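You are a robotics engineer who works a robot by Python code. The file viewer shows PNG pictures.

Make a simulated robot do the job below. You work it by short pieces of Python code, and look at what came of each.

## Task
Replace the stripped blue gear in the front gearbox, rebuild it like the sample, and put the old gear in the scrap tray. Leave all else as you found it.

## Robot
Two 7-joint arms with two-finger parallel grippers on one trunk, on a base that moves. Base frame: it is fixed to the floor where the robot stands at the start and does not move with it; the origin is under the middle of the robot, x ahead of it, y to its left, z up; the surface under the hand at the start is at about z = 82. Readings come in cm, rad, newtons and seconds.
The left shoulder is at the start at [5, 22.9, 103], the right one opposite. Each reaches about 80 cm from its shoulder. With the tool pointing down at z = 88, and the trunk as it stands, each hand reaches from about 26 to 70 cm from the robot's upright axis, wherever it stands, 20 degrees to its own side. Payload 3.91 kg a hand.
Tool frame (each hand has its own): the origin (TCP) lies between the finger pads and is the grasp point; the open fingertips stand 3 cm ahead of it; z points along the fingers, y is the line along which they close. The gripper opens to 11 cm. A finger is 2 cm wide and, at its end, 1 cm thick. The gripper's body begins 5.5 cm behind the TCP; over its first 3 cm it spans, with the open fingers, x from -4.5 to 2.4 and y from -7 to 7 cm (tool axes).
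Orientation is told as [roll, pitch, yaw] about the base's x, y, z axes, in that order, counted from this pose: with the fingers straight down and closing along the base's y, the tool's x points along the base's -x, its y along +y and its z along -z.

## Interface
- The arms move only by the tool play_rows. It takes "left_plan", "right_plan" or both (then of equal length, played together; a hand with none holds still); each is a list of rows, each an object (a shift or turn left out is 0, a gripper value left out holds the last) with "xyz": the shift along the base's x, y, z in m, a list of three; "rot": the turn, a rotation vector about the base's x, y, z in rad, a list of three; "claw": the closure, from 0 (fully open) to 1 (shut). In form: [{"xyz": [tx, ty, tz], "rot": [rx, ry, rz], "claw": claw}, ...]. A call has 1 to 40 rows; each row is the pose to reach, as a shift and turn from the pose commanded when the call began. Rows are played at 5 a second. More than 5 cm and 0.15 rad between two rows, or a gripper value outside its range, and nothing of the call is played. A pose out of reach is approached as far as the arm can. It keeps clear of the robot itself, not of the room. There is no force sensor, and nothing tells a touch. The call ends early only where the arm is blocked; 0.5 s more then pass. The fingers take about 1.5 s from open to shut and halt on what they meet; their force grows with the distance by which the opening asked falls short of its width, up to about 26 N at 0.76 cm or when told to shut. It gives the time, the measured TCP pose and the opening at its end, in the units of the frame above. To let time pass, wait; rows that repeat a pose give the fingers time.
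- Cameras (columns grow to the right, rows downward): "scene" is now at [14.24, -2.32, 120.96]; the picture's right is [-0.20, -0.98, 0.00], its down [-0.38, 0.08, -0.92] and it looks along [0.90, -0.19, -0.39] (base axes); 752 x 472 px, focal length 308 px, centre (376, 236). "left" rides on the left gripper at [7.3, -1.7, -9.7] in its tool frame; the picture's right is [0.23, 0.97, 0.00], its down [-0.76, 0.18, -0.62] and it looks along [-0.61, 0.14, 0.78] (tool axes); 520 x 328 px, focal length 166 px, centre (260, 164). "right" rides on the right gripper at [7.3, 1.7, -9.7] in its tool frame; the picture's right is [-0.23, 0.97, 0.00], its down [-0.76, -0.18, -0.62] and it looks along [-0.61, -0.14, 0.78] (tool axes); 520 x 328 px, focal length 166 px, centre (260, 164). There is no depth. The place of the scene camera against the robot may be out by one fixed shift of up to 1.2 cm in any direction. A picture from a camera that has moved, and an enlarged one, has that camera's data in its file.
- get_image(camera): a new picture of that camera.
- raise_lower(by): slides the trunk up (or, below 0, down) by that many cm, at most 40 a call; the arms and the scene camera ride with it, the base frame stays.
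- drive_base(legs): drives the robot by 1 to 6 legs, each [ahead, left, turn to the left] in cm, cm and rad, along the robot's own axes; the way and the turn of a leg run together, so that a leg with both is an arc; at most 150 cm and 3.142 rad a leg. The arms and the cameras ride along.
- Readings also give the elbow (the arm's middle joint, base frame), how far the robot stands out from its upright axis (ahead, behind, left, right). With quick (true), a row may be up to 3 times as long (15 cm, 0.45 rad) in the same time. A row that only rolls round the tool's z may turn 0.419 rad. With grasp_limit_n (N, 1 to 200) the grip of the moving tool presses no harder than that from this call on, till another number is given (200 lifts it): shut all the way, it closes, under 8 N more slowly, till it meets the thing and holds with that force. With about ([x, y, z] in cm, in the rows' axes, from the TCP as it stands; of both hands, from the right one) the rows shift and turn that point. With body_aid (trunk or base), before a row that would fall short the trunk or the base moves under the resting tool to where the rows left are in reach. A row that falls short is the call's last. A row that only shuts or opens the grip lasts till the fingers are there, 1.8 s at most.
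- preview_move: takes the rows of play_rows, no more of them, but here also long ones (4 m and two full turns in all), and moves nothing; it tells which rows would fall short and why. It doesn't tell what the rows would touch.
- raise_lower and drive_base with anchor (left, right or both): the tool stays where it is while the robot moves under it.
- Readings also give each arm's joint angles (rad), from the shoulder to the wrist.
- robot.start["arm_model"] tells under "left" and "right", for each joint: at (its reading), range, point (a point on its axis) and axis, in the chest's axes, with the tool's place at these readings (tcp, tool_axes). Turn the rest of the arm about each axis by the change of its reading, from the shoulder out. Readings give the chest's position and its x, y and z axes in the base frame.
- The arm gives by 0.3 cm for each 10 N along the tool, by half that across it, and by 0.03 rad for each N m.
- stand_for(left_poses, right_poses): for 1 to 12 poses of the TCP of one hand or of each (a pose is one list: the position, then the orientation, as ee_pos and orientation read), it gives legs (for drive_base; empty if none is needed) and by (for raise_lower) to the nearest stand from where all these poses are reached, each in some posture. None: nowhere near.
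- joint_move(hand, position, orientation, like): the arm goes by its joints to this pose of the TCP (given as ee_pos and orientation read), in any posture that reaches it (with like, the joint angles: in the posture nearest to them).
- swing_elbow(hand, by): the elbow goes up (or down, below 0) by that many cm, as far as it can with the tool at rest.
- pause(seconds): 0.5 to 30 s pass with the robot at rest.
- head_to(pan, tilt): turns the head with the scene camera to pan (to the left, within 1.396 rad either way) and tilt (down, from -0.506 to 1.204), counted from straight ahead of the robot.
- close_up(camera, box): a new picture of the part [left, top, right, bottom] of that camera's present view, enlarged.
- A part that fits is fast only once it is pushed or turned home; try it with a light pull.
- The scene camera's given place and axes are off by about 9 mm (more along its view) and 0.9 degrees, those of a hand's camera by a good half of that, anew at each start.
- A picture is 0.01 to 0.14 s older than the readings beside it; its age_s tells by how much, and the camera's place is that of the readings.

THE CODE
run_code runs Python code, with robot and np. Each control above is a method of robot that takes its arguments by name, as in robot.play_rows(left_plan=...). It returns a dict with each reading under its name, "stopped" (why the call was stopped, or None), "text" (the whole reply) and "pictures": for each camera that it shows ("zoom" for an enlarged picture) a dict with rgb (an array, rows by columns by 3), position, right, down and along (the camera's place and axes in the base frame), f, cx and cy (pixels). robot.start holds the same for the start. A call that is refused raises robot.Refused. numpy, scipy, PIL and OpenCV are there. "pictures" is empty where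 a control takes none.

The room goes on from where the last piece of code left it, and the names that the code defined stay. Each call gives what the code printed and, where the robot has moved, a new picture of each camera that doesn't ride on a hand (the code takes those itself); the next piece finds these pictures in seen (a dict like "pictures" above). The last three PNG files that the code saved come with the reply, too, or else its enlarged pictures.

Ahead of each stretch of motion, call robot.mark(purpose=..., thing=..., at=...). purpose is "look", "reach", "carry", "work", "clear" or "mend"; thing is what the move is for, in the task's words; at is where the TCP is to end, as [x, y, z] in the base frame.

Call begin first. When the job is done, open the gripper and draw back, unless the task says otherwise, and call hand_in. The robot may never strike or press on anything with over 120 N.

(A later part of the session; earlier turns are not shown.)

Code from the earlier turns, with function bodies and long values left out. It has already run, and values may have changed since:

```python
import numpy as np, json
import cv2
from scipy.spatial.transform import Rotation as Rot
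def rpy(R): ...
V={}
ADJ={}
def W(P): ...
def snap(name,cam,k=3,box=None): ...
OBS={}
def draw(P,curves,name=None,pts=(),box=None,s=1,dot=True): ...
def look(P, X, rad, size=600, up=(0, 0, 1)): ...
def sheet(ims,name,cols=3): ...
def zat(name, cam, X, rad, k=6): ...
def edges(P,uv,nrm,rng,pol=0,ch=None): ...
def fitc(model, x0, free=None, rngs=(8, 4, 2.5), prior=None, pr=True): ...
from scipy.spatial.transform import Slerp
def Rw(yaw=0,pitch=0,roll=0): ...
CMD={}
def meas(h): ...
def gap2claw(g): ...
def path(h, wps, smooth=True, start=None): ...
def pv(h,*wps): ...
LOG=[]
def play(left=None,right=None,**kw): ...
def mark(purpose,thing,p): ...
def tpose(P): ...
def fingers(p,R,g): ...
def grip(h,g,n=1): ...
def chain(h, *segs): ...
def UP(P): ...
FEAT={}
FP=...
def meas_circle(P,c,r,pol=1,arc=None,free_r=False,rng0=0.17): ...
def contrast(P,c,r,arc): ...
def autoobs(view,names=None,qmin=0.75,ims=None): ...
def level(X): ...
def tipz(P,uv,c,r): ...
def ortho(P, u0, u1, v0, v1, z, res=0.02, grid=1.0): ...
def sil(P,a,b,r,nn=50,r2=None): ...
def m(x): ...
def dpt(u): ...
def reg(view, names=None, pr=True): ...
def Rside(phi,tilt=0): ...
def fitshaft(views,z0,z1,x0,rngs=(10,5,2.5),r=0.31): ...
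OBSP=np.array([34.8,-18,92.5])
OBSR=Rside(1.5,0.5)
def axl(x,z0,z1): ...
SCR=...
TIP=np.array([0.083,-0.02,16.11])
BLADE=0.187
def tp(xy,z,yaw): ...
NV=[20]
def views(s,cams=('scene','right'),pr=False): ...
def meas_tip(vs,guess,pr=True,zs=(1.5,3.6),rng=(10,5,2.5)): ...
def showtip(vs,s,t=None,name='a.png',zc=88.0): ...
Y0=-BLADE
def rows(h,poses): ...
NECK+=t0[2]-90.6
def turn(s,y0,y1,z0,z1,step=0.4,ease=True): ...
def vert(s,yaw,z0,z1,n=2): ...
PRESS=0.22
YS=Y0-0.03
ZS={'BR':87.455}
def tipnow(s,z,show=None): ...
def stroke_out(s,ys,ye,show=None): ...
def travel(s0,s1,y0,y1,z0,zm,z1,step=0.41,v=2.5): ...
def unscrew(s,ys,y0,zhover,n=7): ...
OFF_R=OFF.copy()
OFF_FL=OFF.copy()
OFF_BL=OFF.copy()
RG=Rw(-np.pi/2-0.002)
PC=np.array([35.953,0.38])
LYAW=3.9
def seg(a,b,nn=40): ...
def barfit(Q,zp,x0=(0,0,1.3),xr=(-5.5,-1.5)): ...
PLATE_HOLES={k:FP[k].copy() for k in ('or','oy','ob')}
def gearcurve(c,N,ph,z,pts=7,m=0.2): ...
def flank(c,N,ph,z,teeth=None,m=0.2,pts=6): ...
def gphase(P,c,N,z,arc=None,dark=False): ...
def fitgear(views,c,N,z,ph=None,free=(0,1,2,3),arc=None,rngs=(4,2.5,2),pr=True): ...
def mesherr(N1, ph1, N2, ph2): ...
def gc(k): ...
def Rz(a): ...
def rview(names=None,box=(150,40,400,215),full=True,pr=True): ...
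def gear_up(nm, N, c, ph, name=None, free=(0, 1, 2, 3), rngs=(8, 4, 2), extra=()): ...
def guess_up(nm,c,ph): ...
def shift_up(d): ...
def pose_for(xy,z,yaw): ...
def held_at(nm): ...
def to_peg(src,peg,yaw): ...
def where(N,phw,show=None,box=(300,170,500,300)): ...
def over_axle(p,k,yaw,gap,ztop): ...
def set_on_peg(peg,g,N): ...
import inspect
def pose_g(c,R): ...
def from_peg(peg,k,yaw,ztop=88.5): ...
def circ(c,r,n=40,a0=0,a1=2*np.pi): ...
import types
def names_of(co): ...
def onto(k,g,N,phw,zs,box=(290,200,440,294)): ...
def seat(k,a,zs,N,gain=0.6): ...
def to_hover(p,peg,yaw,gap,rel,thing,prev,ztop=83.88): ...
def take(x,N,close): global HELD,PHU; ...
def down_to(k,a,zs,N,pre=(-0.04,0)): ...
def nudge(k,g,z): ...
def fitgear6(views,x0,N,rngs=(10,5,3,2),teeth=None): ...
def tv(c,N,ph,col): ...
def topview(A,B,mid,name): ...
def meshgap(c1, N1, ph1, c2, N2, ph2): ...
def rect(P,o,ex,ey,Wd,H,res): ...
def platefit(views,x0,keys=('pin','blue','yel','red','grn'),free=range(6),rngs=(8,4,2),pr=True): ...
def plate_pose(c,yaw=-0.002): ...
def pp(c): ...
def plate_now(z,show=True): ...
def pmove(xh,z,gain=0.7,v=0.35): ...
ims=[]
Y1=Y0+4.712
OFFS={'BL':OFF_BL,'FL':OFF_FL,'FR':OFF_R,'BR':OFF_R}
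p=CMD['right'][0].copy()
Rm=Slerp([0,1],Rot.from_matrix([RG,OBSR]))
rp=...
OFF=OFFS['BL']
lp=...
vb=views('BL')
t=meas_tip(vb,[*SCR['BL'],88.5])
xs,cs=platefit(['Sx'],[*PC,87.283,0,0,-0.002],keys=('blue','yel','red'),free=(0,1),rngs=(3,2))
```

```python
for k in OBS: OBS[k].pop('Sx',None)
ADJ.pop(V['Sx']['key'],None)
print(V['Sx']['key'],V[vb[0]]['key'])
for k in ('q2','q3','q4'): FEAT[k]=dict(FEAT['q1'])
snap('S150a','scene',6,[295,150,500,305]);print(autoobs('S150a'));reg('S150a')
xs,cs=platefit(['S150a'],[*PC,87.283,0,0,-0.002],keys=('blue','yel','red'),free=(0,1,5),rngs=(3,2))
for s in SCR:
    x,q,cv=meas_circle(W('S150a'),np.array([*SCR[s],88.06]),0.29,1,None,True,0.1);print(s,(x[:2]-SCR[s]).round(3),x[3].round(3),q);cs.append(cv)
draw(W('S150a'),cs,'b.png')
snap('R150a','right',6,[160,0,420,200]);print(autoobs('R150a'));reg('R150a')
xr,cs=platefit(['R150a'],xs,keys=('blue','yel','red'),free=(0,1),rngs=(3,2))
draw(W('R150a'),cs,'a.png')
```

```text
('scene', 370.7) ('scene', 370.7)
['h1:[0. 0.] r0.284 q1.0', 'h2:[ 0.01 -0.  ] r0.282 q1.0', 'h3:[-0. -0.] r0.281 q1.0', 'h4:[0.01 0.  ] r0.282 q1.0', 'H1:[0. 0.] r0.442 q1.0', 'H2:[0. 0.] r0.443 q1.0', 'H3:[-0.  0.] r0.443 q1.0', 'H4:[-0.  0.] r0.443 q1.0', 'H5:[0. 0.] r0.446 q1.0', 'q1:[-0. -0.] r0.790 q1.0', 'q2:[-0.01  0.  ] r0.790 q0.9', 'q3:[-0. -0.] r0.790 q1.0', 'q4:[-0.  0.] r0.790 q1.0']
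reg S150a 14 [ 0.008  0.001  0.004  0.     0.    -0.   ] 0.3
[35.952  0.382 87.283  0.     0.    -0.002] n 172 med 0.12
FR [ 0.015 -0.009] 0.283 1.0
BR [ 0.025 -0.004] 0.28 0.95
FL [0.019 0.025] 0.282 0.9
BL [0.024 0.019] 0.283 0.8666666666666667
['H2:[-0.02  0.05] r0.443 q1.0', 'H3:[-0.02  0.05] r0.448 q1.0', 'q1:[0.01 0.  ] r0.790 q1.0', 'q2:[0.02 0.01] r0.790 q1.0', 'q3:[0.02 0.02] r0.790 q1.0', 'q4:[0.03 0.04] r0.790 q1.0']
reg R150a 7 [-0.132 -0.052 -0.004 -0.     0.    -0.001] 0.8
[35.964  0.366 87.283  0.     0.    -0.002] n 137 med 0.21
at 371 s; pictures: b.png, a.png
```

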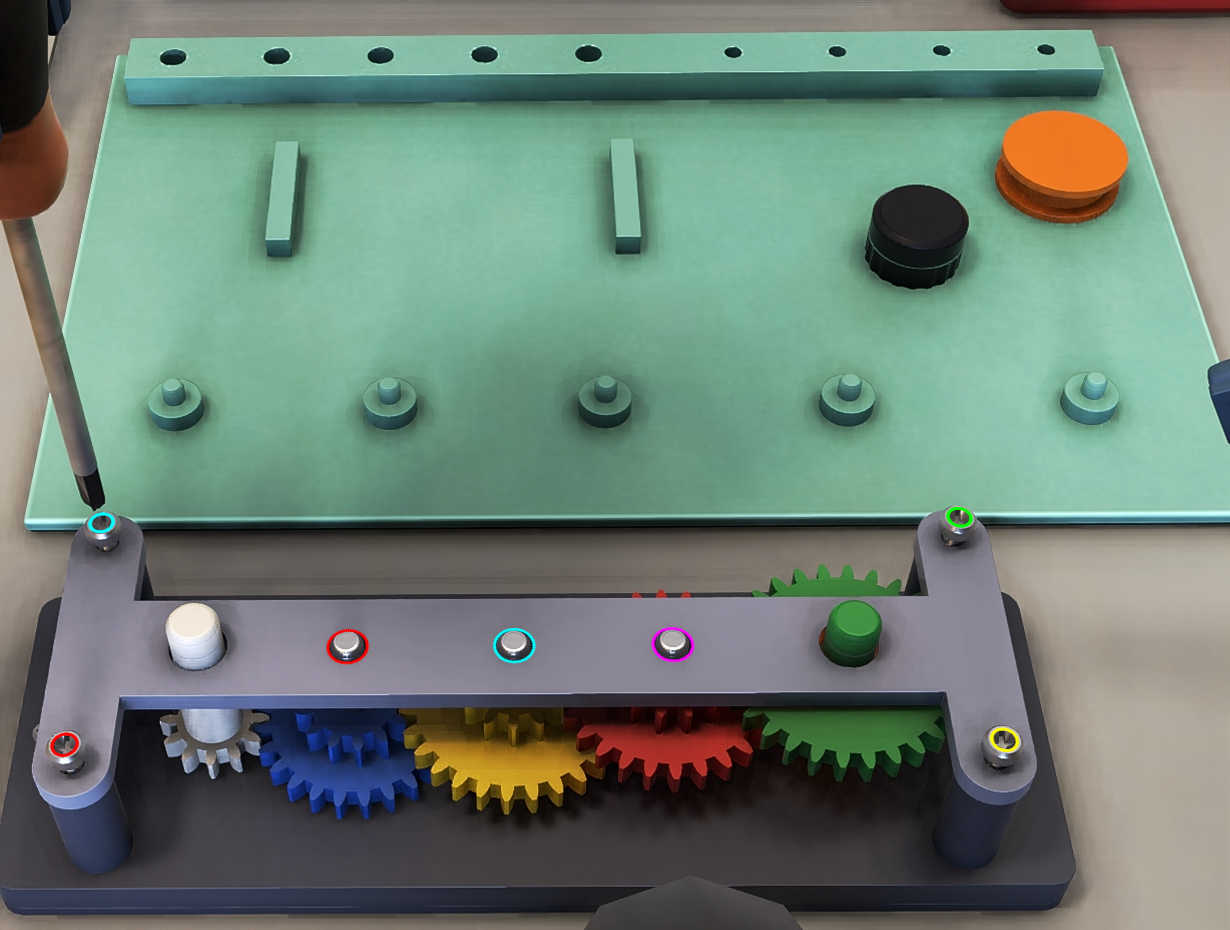

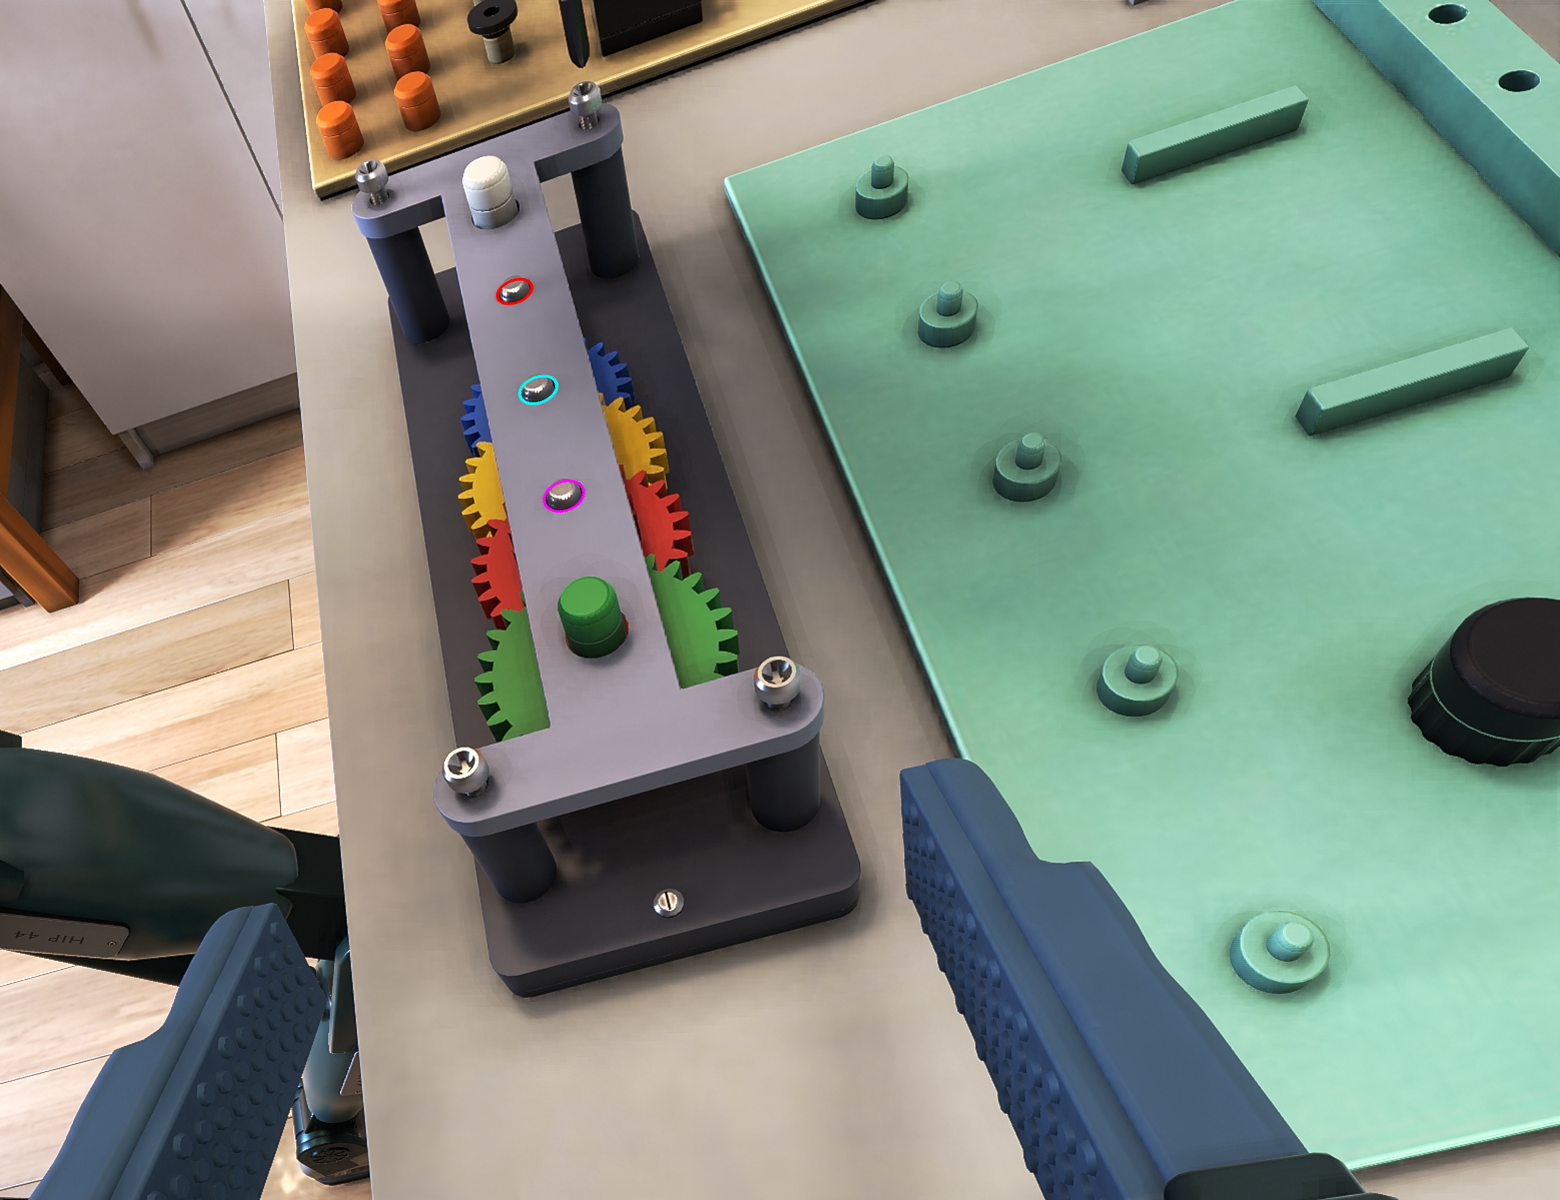

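```python
for k in ('or','oy','ob'):
    FEAT[k]=dict(r=0.475,pol=1,arc=None);FP[k]=PLATE_HOLES[k].copy()
def headz(s,vb,z0):
    # height of the head from the near lower edge of its side wall and the near top rim
    Ps=[W(k) for k in vb]
    def m(x):
        out=[]
        for P in Ps:
            a=np.arctan2(*(P['position'][:2]-SCR[s])[::-1]);out.append((P,circ([*SCR[s],x[0]],0.335,24,a-1.0,a+1.0),0))
        return out
    return fitc(m,[z0],rngs=(4,2.5,2),pr=False)[0]
def tipz2(s,z,show=None):
    vb=views(s);Ps=[W(k) for k in vb];d=CMD['left'][1]@[0.005,-0.002,1];d=d/-d[2]
    def m2(y):
        out=[]
        for P in Ps:
            a=np.arctan2(*(P['position']-y)[1::-1]);out.append((P,circ(y-d*NECK,0.3,24,a-0.9,a+0.9),0))
        return out
    t=fitc(m2,[*SCR[s],z],free=(2,),rngs=(8,4,2),pr=False);print('   tip',s,'z',round(t[2],3))
    if show: showtip(vb,s,t,show,zc=z+0.5)
    return t,vb
s='BL';OFF=OFF_BL+[-0.03,-0.04,0]
mark('work','rear left screw of the gearbox plate',tp(SCR[s],87.39,Y0)['p'])
play(left=vert(s,Y1,88.5,87.79-PRESS,3))
t,vb=tipz2(s,87.79,'a.png')
```

```text
t371.6 left n3 at [ 39.25  10.86 103.86] rpy [ 0.     0.    -1.763] err [0.03 0.02 0.13] [ 0.     0.    -0.005] gap 2.89 q [2.234, 0.567, -1.93, 1.911, -1.04, 1.428, 2.581] H 109.99
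   tip BL z 87.811
at 372 s; pictures: scene, a.png
```

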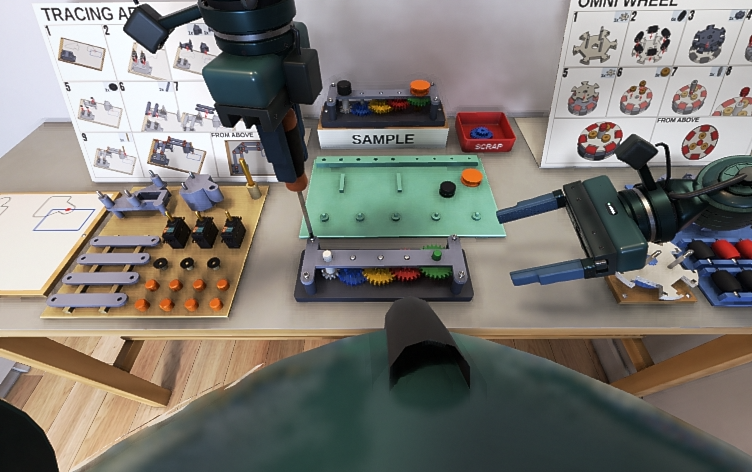

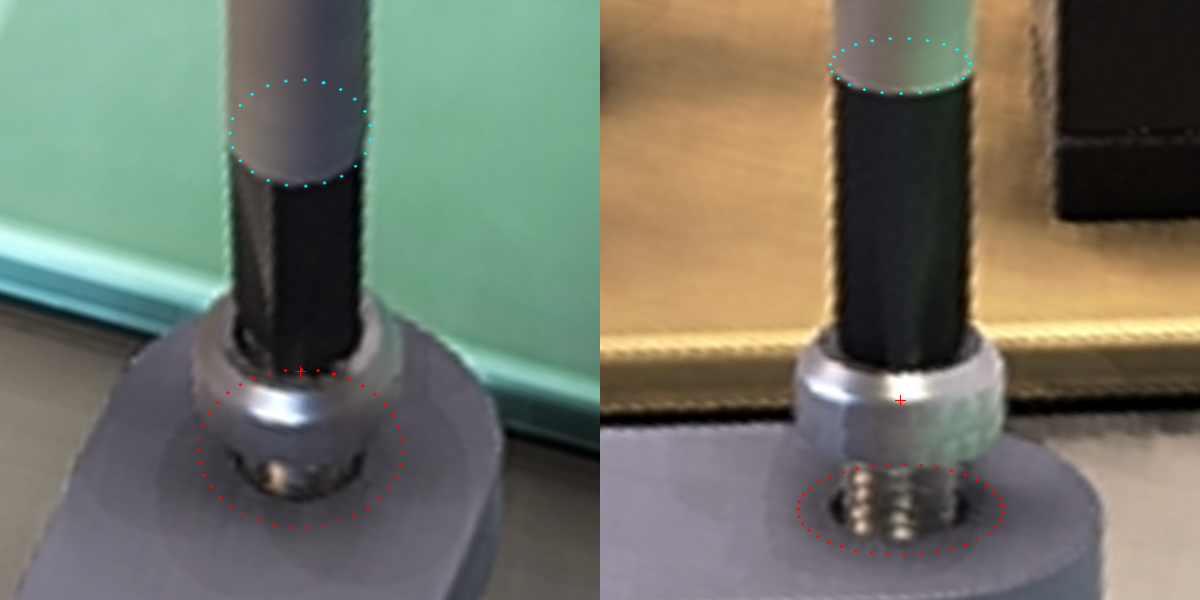

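```python
ZS[s]=t[2];z=ZS[s]
play(left=turn(s,Y1,Y0,z-PRESS-0.02,z-PRESS-0.08,step=0.41))
t,vb=tipz2(s,z-0.06,'a.png');print(t[2]-z);ZS[s]=t[2]
```

```text
t374.6 left n13 at [ 39.35  11.03 103.84] rpy [-0.006  0.002 -0.191] err [0.05 0.1  0.17] [-0.006  0.003 -0.004] gap 2.84 q [1.798, 0.613, -1.417, 1.911, -1.293, 1.768, -1.993] H 110.0
   tip BL z 87.744
-0.06688382631800494
at 375 s; pictures: scene, a.png
```

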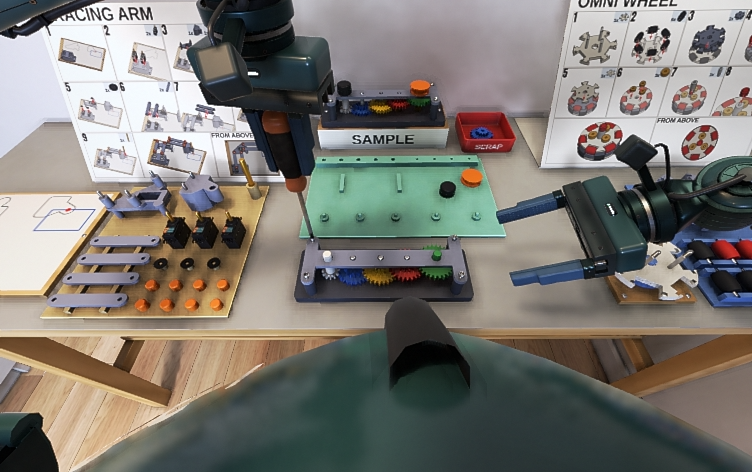

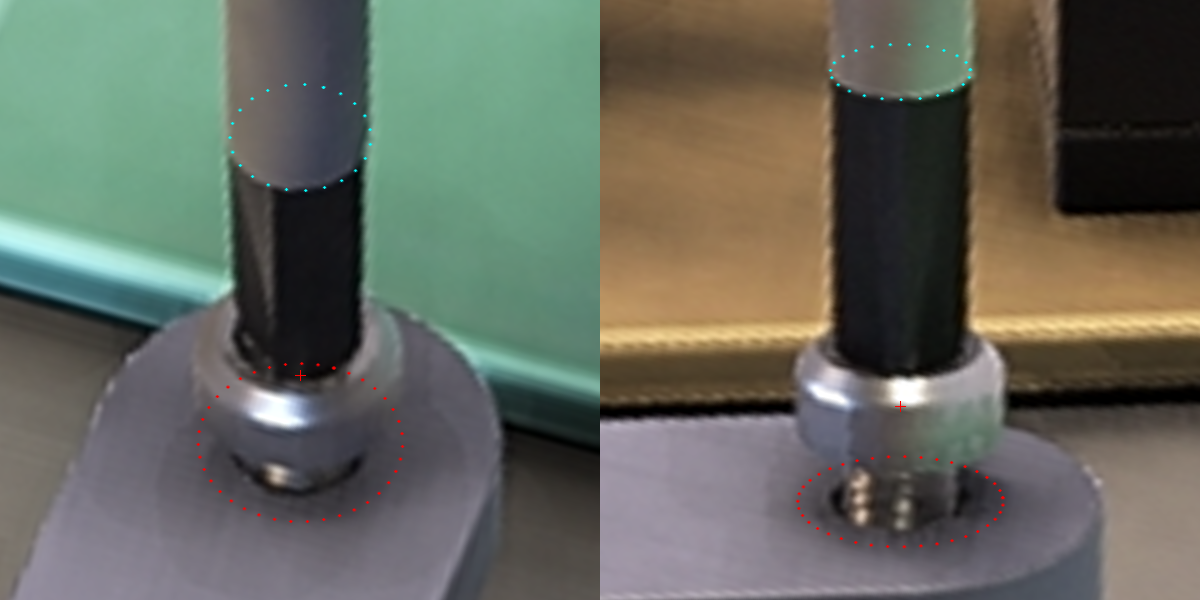

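```python
YE=Y1+0.03
def rewind(s,ye=Y0):
    z=ZS[s];up=z+0.55
    return vert(s,ye,z-PRESS,up,2)+turn(s,ye,YE,up,up,step=0.41)+vert(s,YE,up,z-PRESS-0.02,3)
def stroke_in(s,show=None):
    z=ZS[s]
    play(left=rewind(s)+turn(s,YE,Y0,z-PRESS-0.02,z-PRESS-0.08,step=0.41))
    t,vb=tipz2(s,z-0.06,show);ZS[s]=t[2];return t[2]-z
OFF=OFF_BL+[-0.015,-0.02,0]
for i in range(5):
    dz=stroke_in(s,'a.png');print('dz',round(dz,3))
    if not -0.095<dz<-0.03: break
```

```text
t381.1 left n31 at [ 39.36  11.03 103.75] rpy [-0.004  0.001 -0.191] err [0.04 0.08 0.15] [-0.004  0.002 -0.004] gap 2.86 q [1.803, 0.613, -1.422, 1.909, -1.29, 1.765, -1.993] H 109.96
   tip BL z 87.684
dz -0.06
t387.6 left n31 at [ 39.23  10.97 103.66] rpy [-0.004  0.003 -0.192] err [-0.09  0.01  0.12] [-0.003  0.004 -0.005] gap 2.86 q [1.815, 0.611, -1.438, 1.908, -1.285, 1.758, -1.997] H 109.85
   tip BL z 87.621
dz -0.064
t394.2 left n31 at [ 39.26  11.01 103.6 ] rpy [-0.002 -0.004 -0.194] err [-0.05  0.05  0.12] [-0.003 -0.004 -0.007] gap 2.86 q [1.829, 0.618, -1.457, 1.916, -1.281, 1.738, -1.998] H 110.03
   tip BL z 87.563
dz -0.057
t400.8 left n31 at [ 39.42  10.8  103.57] rpy [-0.003  0.004 -0.194] err [ 0.11 -0.15  0.15] [-0.002  0.004 -0.007] gap 2.86 q [1.836, 0.611, -1.47, 1.904, -1.272, 1.737, -2.005] H 109.76
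   tip BL z 87.504
dz -0.059
t407.3 left n31 at [ 39.32  10.95 103.42] rpy [-0.001  0.002 -0.191] err [ 0.   -0.    0.06] [-0.001  0.002 -0.004] gap 2.86 q [1.843, 0.614, -1.48, 1.913, -1.272, 1.724, -2.002] H 110.0
   tip BL z 87.444
dz -0.06
at 407 s; pictures: scene, a.png
```

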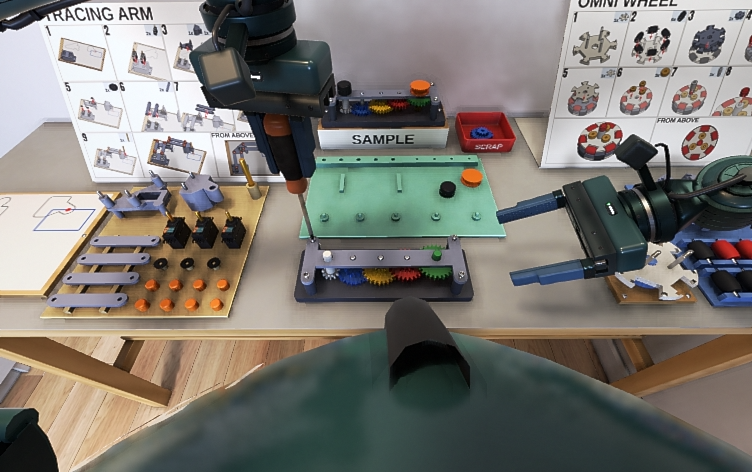

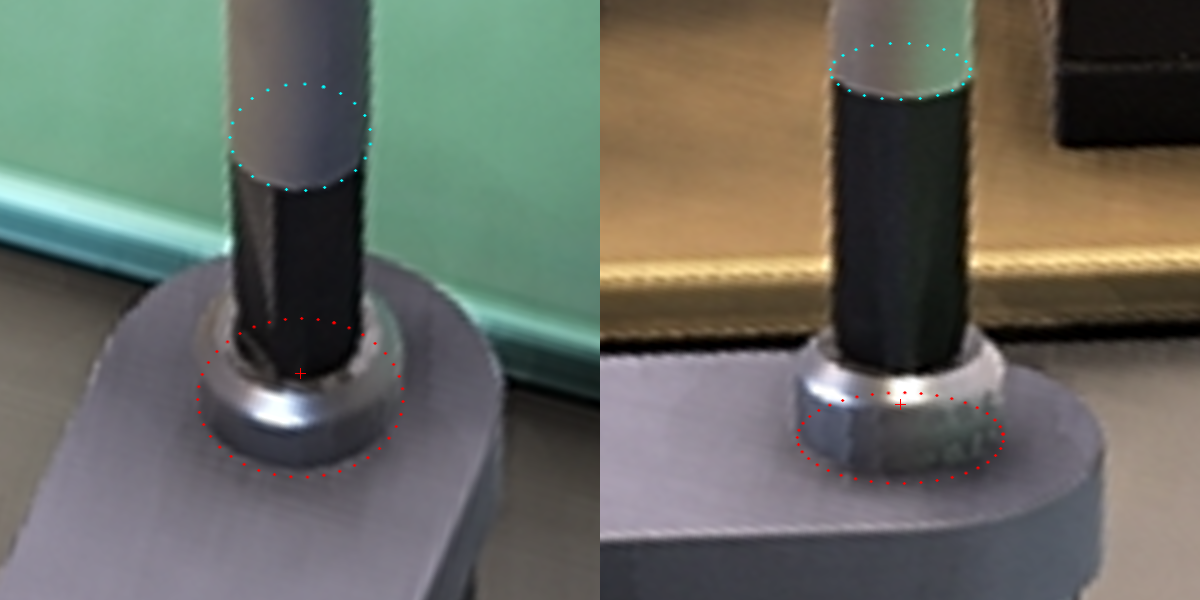

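```python
def lshot(nm):
    snap(nm,'left',5,[170,60,350,260]);return V[nm]['rgb']
L0=lshot('L0')
z=ZS[s];P2=0.4
pl=rewind(s);pl=pl[:-3]+vert(s,YE,z+0.55,z-P2,3)
play(left=pl+turn(s,YE,Y1-np.pi,z-P2,z-P2-0.04,step=0.41))
t,vb=tipz2(s,z-0.04,'a.png');print(t[2]-z);ZS[s]=t[2]
L1=lshot('L1');sheet([L0,L1],'b.png',2)
```

```text
t413.1 left n27 at [ 39.24  11.02 103.44] rpy [ 0.003 -0.001  1.385] err [ 0.01 -0.02  0.28] [0.002 0.003 0.002] gap 2.86 q [1.984, 0.618, -1.644, 1.913, -1.196, 1.62, -0.463] H 109.85
   tip BL z 87.402
-0.0420886749924847
at 413 s; pictures: scene, a.png, b.png
```

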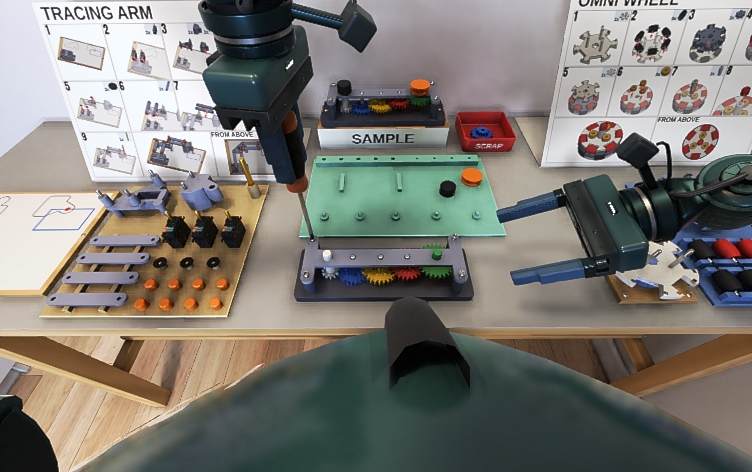

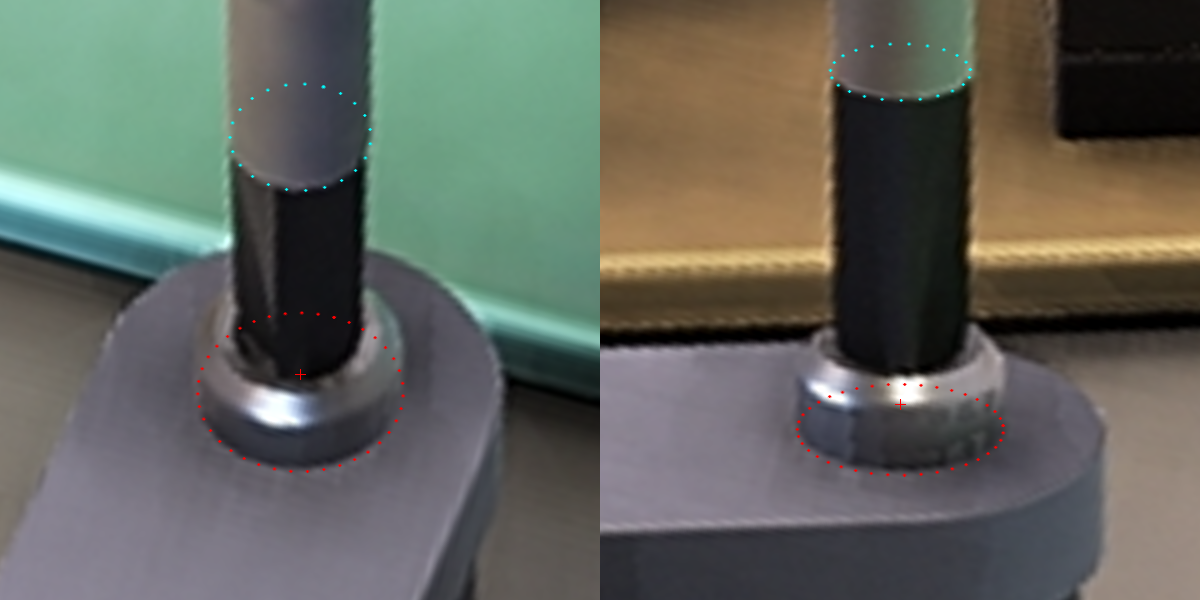

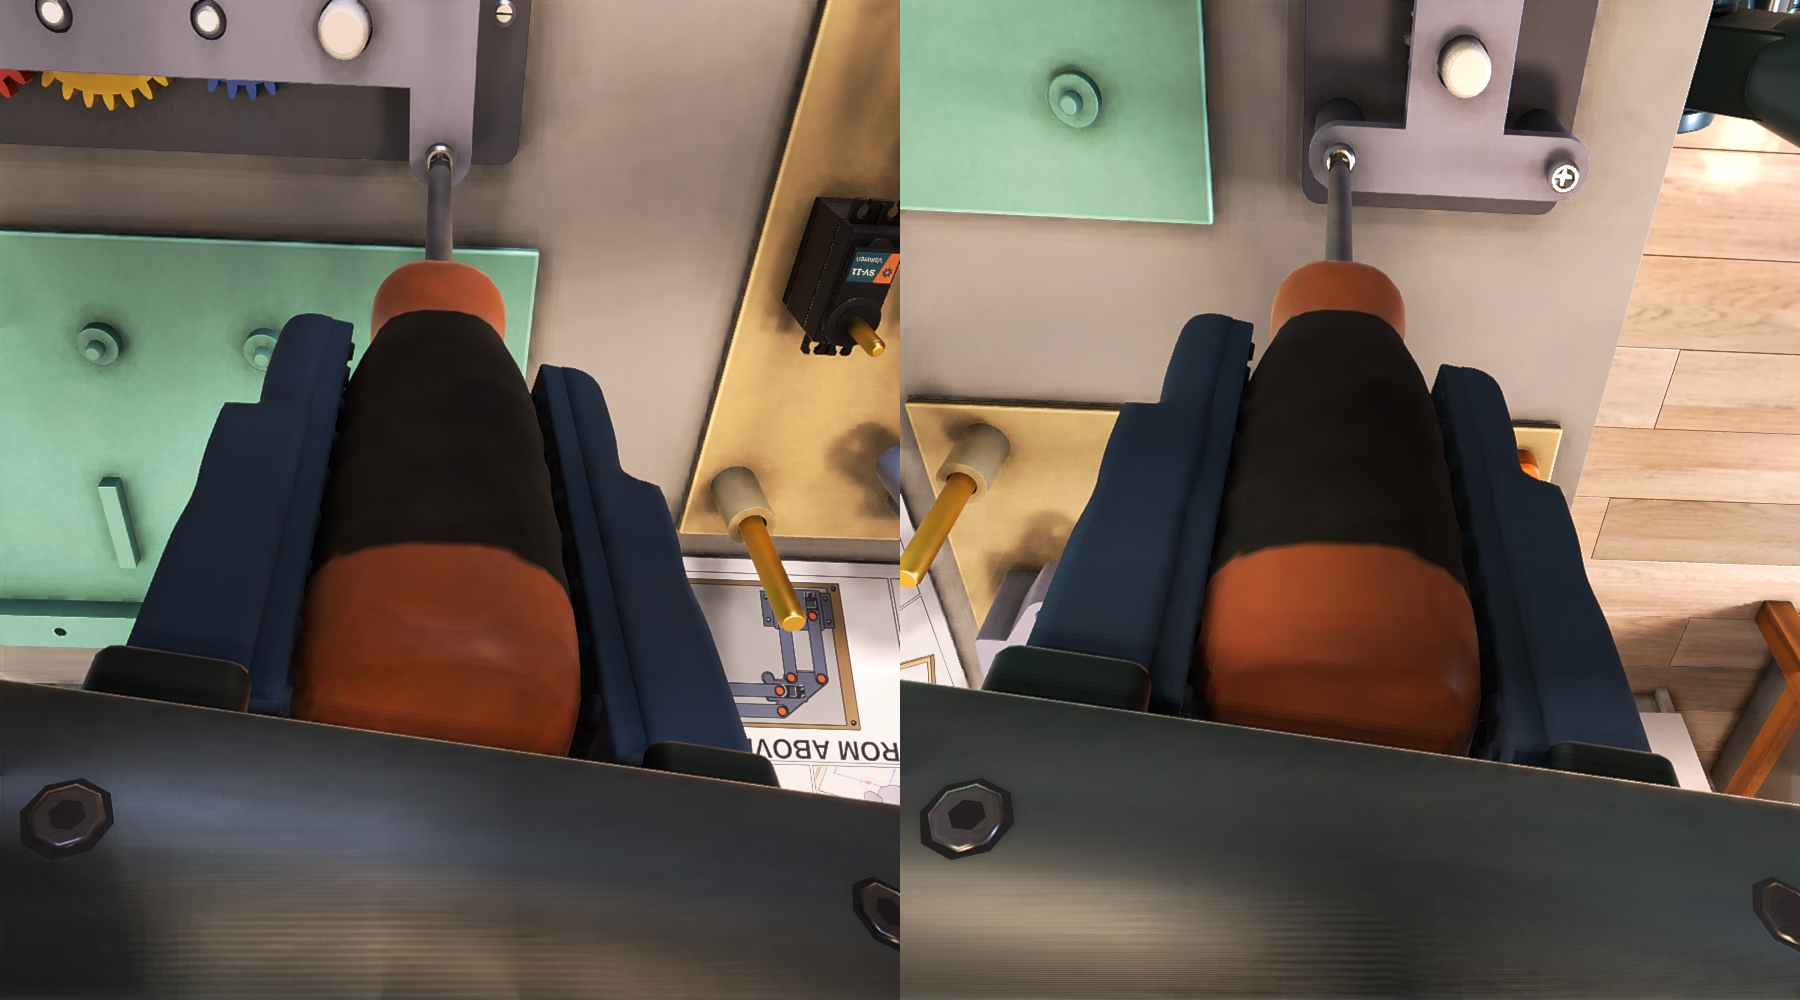

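```python
yc=Y1-np.pi;z=ZS[s]
play(left=turn(s,yc,yc-0.4,z-P2,z-P2,step=0.2));yc-=0.4
t,vb=tipz2(s,z,'a.png');print(t[2]-z)
L2=lshot('L2');sheet([L1,L2],'b.png',2)
```

```text
t413.8 left n2 at [ 39.26  11.01 103.44] rpy [0.002 0.001 0.99 ] err [-0.   -0.01  0.28] [0.    0.002 0.007] gap 2.86 q [1.955, 0.62, -1.611, 1.915, -1.213, 1.639, -0.85] H 110.04
   tip BL z 87.4
-0.002482406014181038
at 414 s; pictures: scene, a.png, b.png
```

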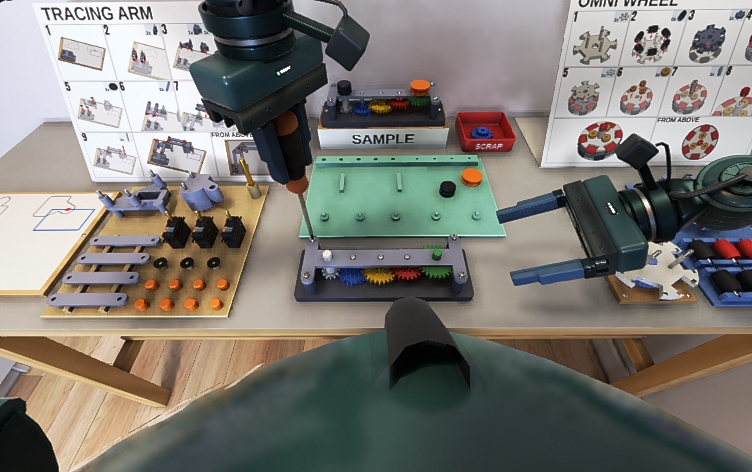

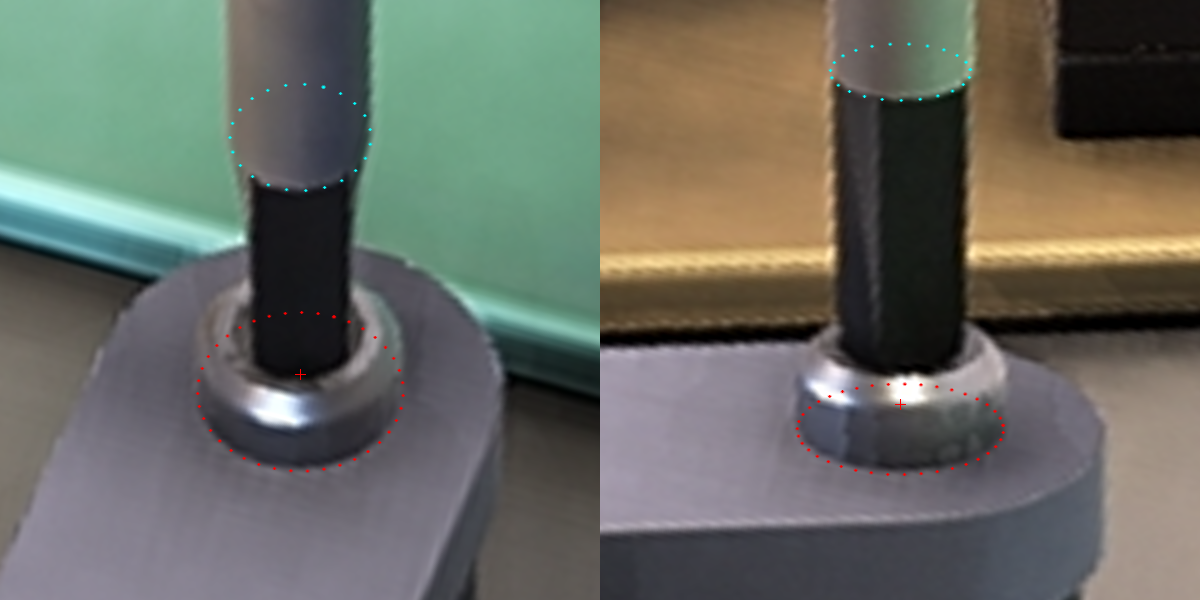

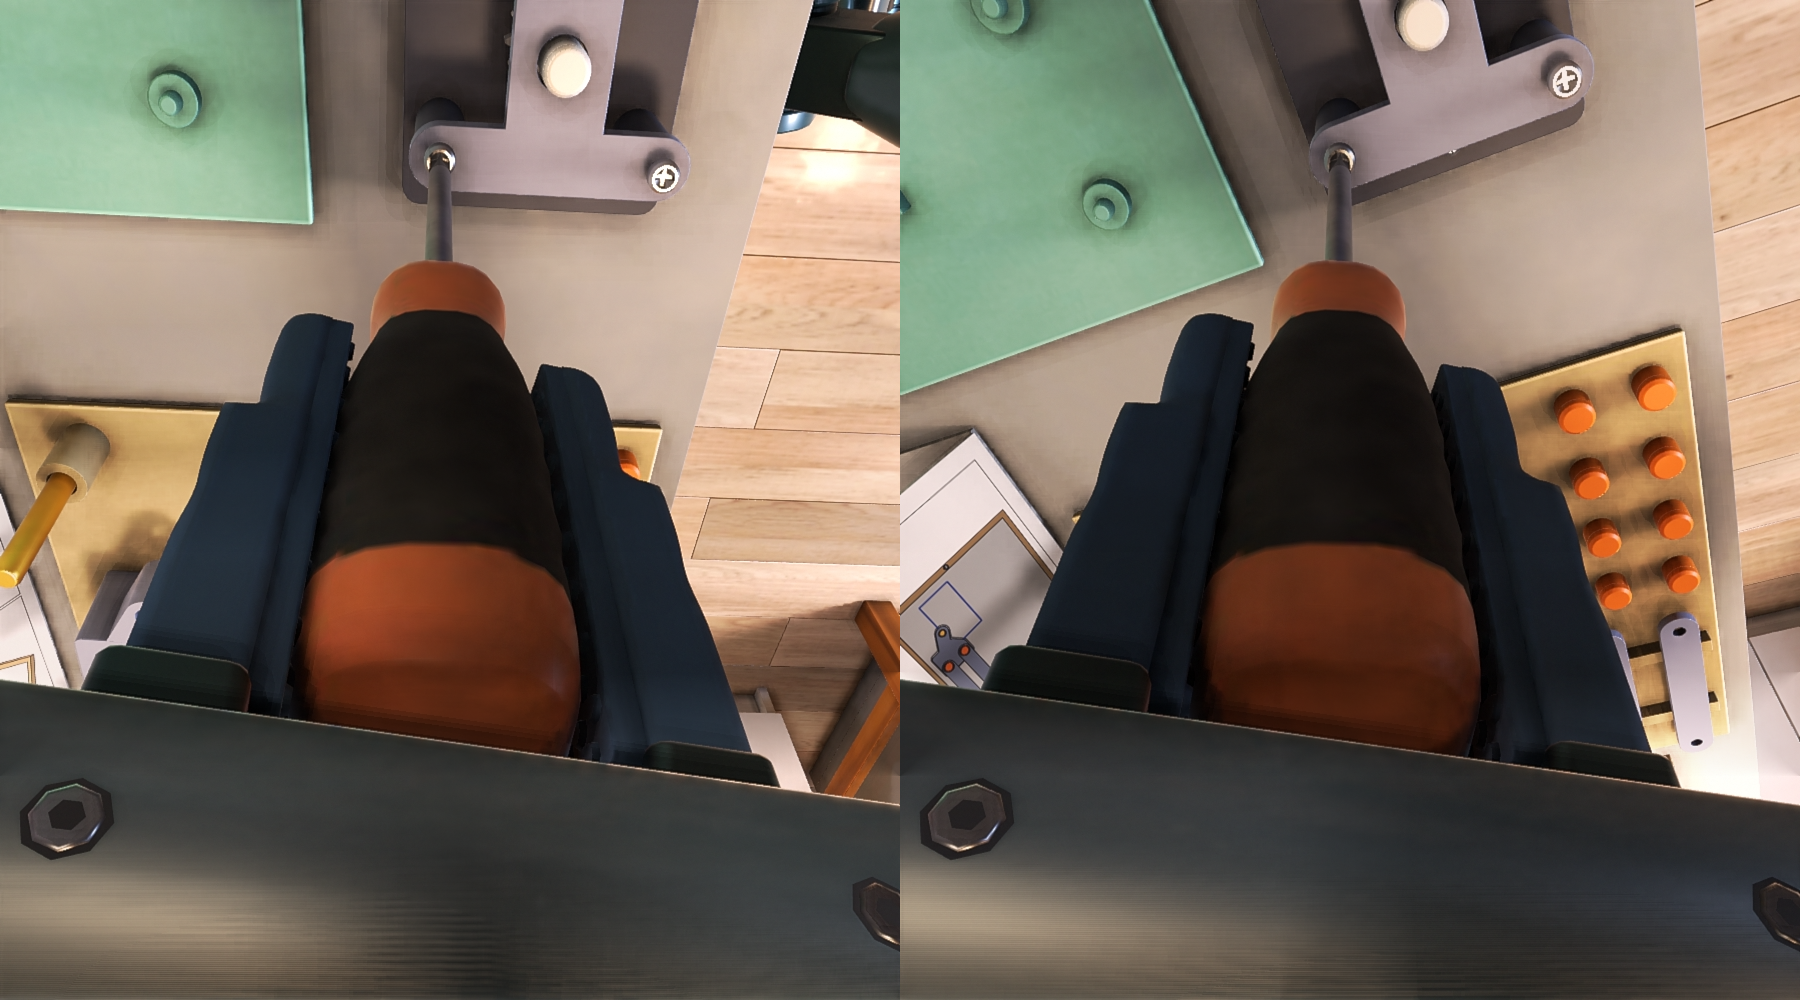

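```python
n=NV[0];print(n)
ims=[]
for k in (n-2,n-1,n):
    ims.append(draw(look(W('S%d'%k),[*SCR[s],87.6],0.65,600),[]))
for k in (n-2,n-1,n):
    ims.append(draw(look(W('R%d'%k),[*SCR[s],87.6],0.65,600),[]))
sheet(ims,'a.png',3)
ims=[]
for k in ('L0','L1','L2'):
    P=V[k];im=P['rgb'][100:220,380:500];ims.append(cv2.resize(im,(600,600),interpolation=cv2.INTER_CUBIC))
sheet(ims,'b.png',3)
early=[k for k in V if k[0] in 'SR' and k[1:].isdigit() and 200<V[k]['st']['time_s']<212] if 'time_s' in V['S%d'%n]['st'] else [ (k,V[k]['key']) for k in V if k[0] in 'SR' and k[1:].isdigit() and 200<V[k]['key'][1]<212]
print(early,[V[k]['key'] for k in early])
```

```text
158
['S50', 'R50', 'S51', 'R51', 'S52', 'R52'] [('scene', 203.1), ('right', 203.1), ('scene', 207.0), ('right', 207.0), ('scene', 210.6), ('right', 210.6)]
at 414 s; pictures: a.png, b.png
```

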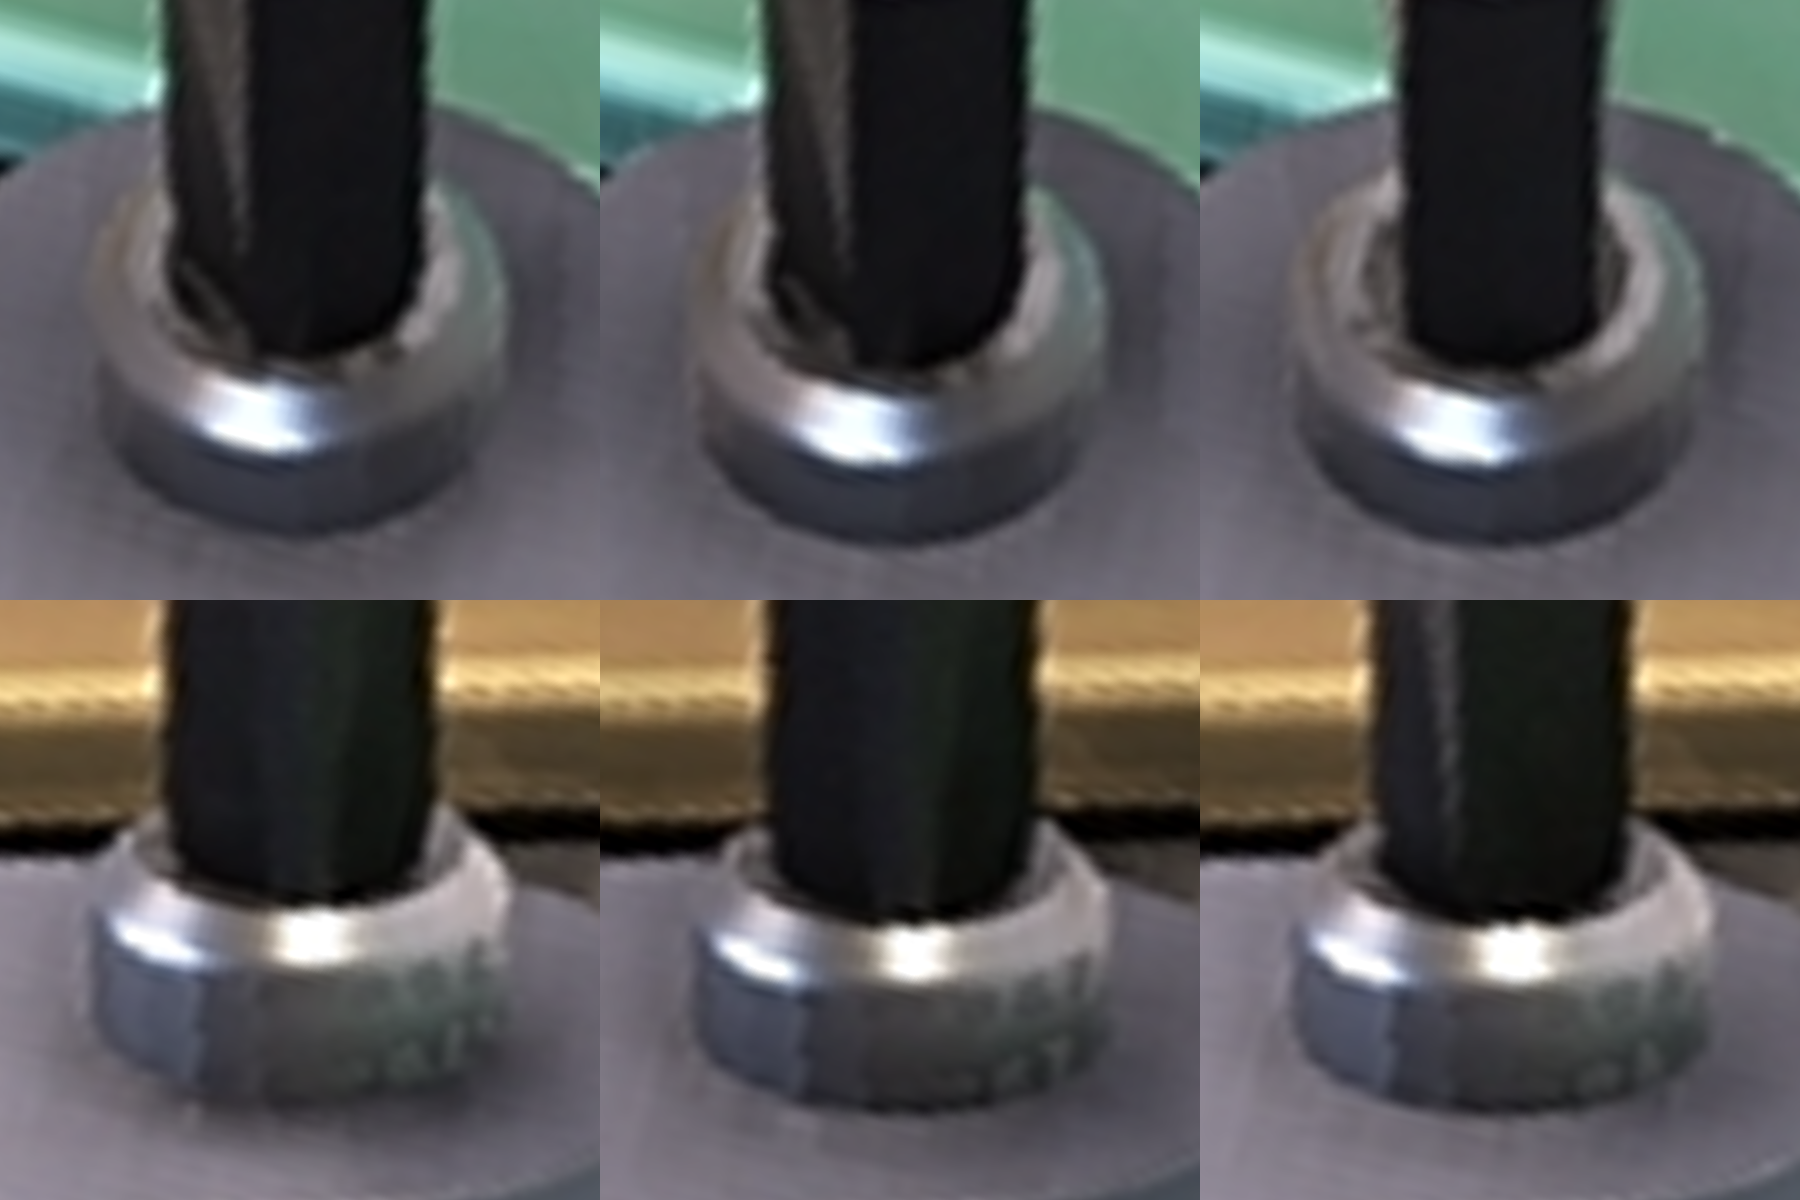

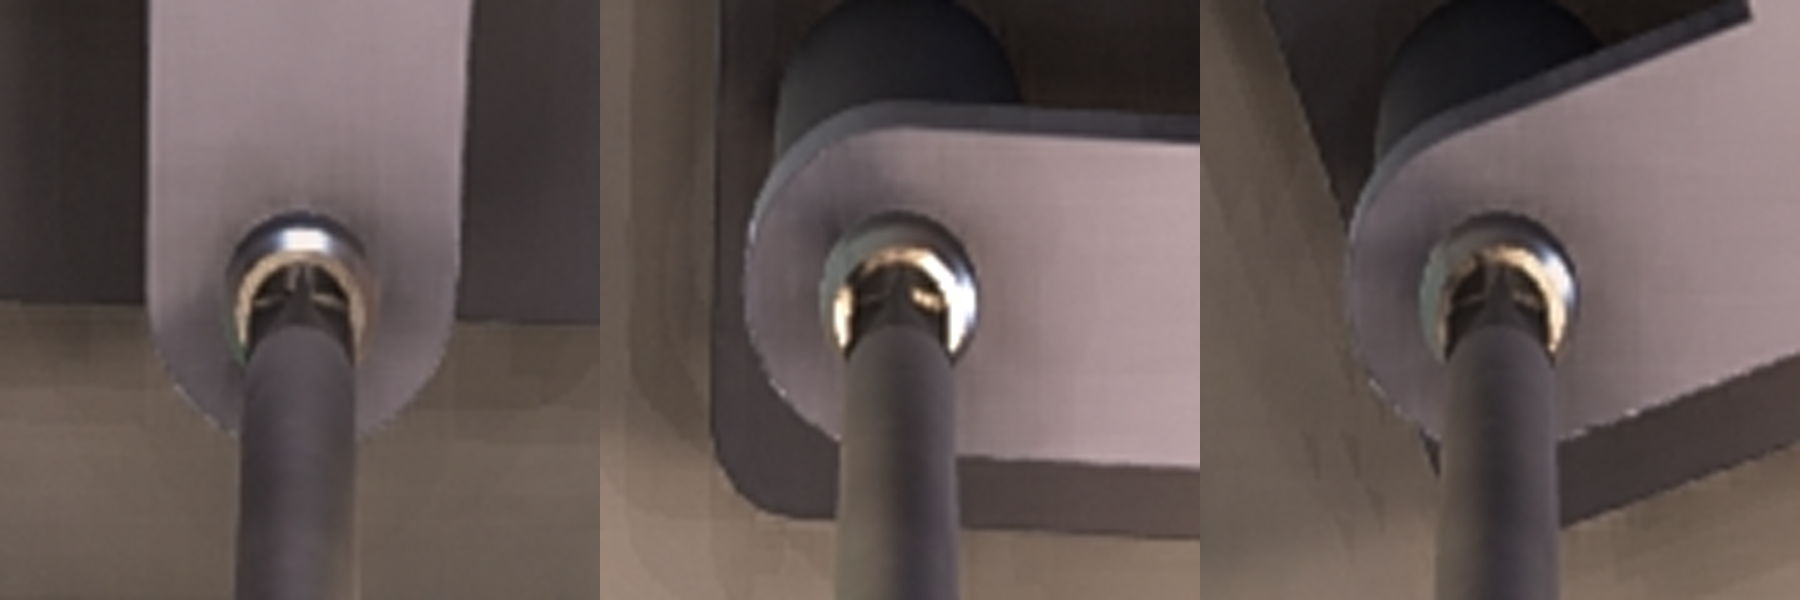

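```python
def neckz(s,vb,z,yaw):
    Ps=[W(k) for k in vb];d=Rw(yaw)@[0.005,-0.002,1];d=d/-d[2]
    def m2(y):
        out=[]
        for P in Ps:
            a=np.arctan2(*(P['position']-y)[1::-1]);out.append((P,circ(y-d*NECK,0.3,24,a-0.9,a+0.9),0))
        return out
    return fitc(m2,[*SCR[s],z],free=(2,),rngs=(8,4,2),pr=False)[2]
for i,k in enumerate(range(52,59)):
    print(k,V['S%d'%k]['key'],[round(neckz('BL',[c+str(k)],87.45+0.06*i,Y1)-0.06*(i+1),3) for c in 'SR'])
for i,k in enumerate(range(150,159)):
    z=[88.5,87.81,87.75,87.69,87.63,87.57,87.51,87.45,87.4,87.4][i+0] if 0 else None
for k,z in zip(range(n-8,n+1),[87.81,87.75,87.69,87.63,87.57,87.51,87.45,87.41,87.4]):
    print(k,V['S%d'%k]['key'],[round(neckz('BL',[c+str(k)],z,Y0),3) for c in 'SR'])
sheet([draw(look(W(k),[*SCR[s],87.5],0.65,600),[circ([*SCR[s],87.283],0.45,40)]) for k in ('R51','R%d'%(n-1),'R%d'%n,'S51','S%d'%(n-1),'S%d'%n)],'a.png',3)
```

```text
52 ('scene', 210.6) [np.float64(87.412), np.float64(87.391)]
53 ('scene', 217.1) [np.float64(87.413), np.float64(87.396)]
54 ('scene', 223.7) [np.float64(87.412), np.float64(87.393)]
55 ('scene', 230.3) [np.float64(87.409), np.float64(87.399)]
56 ('scene', 236.8) [np.float64(87.396), np.float64(87.4)]
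57 ('scene', 243.4) [np.float64(87.419), np.float64(87.402)]
58 ('scene', 250.1) [np.float64(87.44), np.float64(87.38)]
150 ('scene', 371.6) [np.float64(87.809), np.float64(87.804)]
151 ('scene', 374.6) [np.float64(87.742), np.float64(87.745)]
152 ('scene', 381.1) [np.float64(87.683), np.float64(87.685)]
153 ('scene', 387.6) [np.float64(87.619), np.float64(87.621)]
154 ('scene', 394.2) [np.float64(87.558), np.float64(87.565)]
155 ('scene', 400.8) [np.float64(87.507), np.float64(87.502)]
156 ('scene', 407.3) [np.float64(87.439), np.float64(87.446)]
157 ('scene', 413.1) [np.float64(87.398), np.float64(87.402)]
158 ('scene', 413.8) [np.float64(87.392), np.float64(87.403)]
at 414 s; pictures: a.png
```

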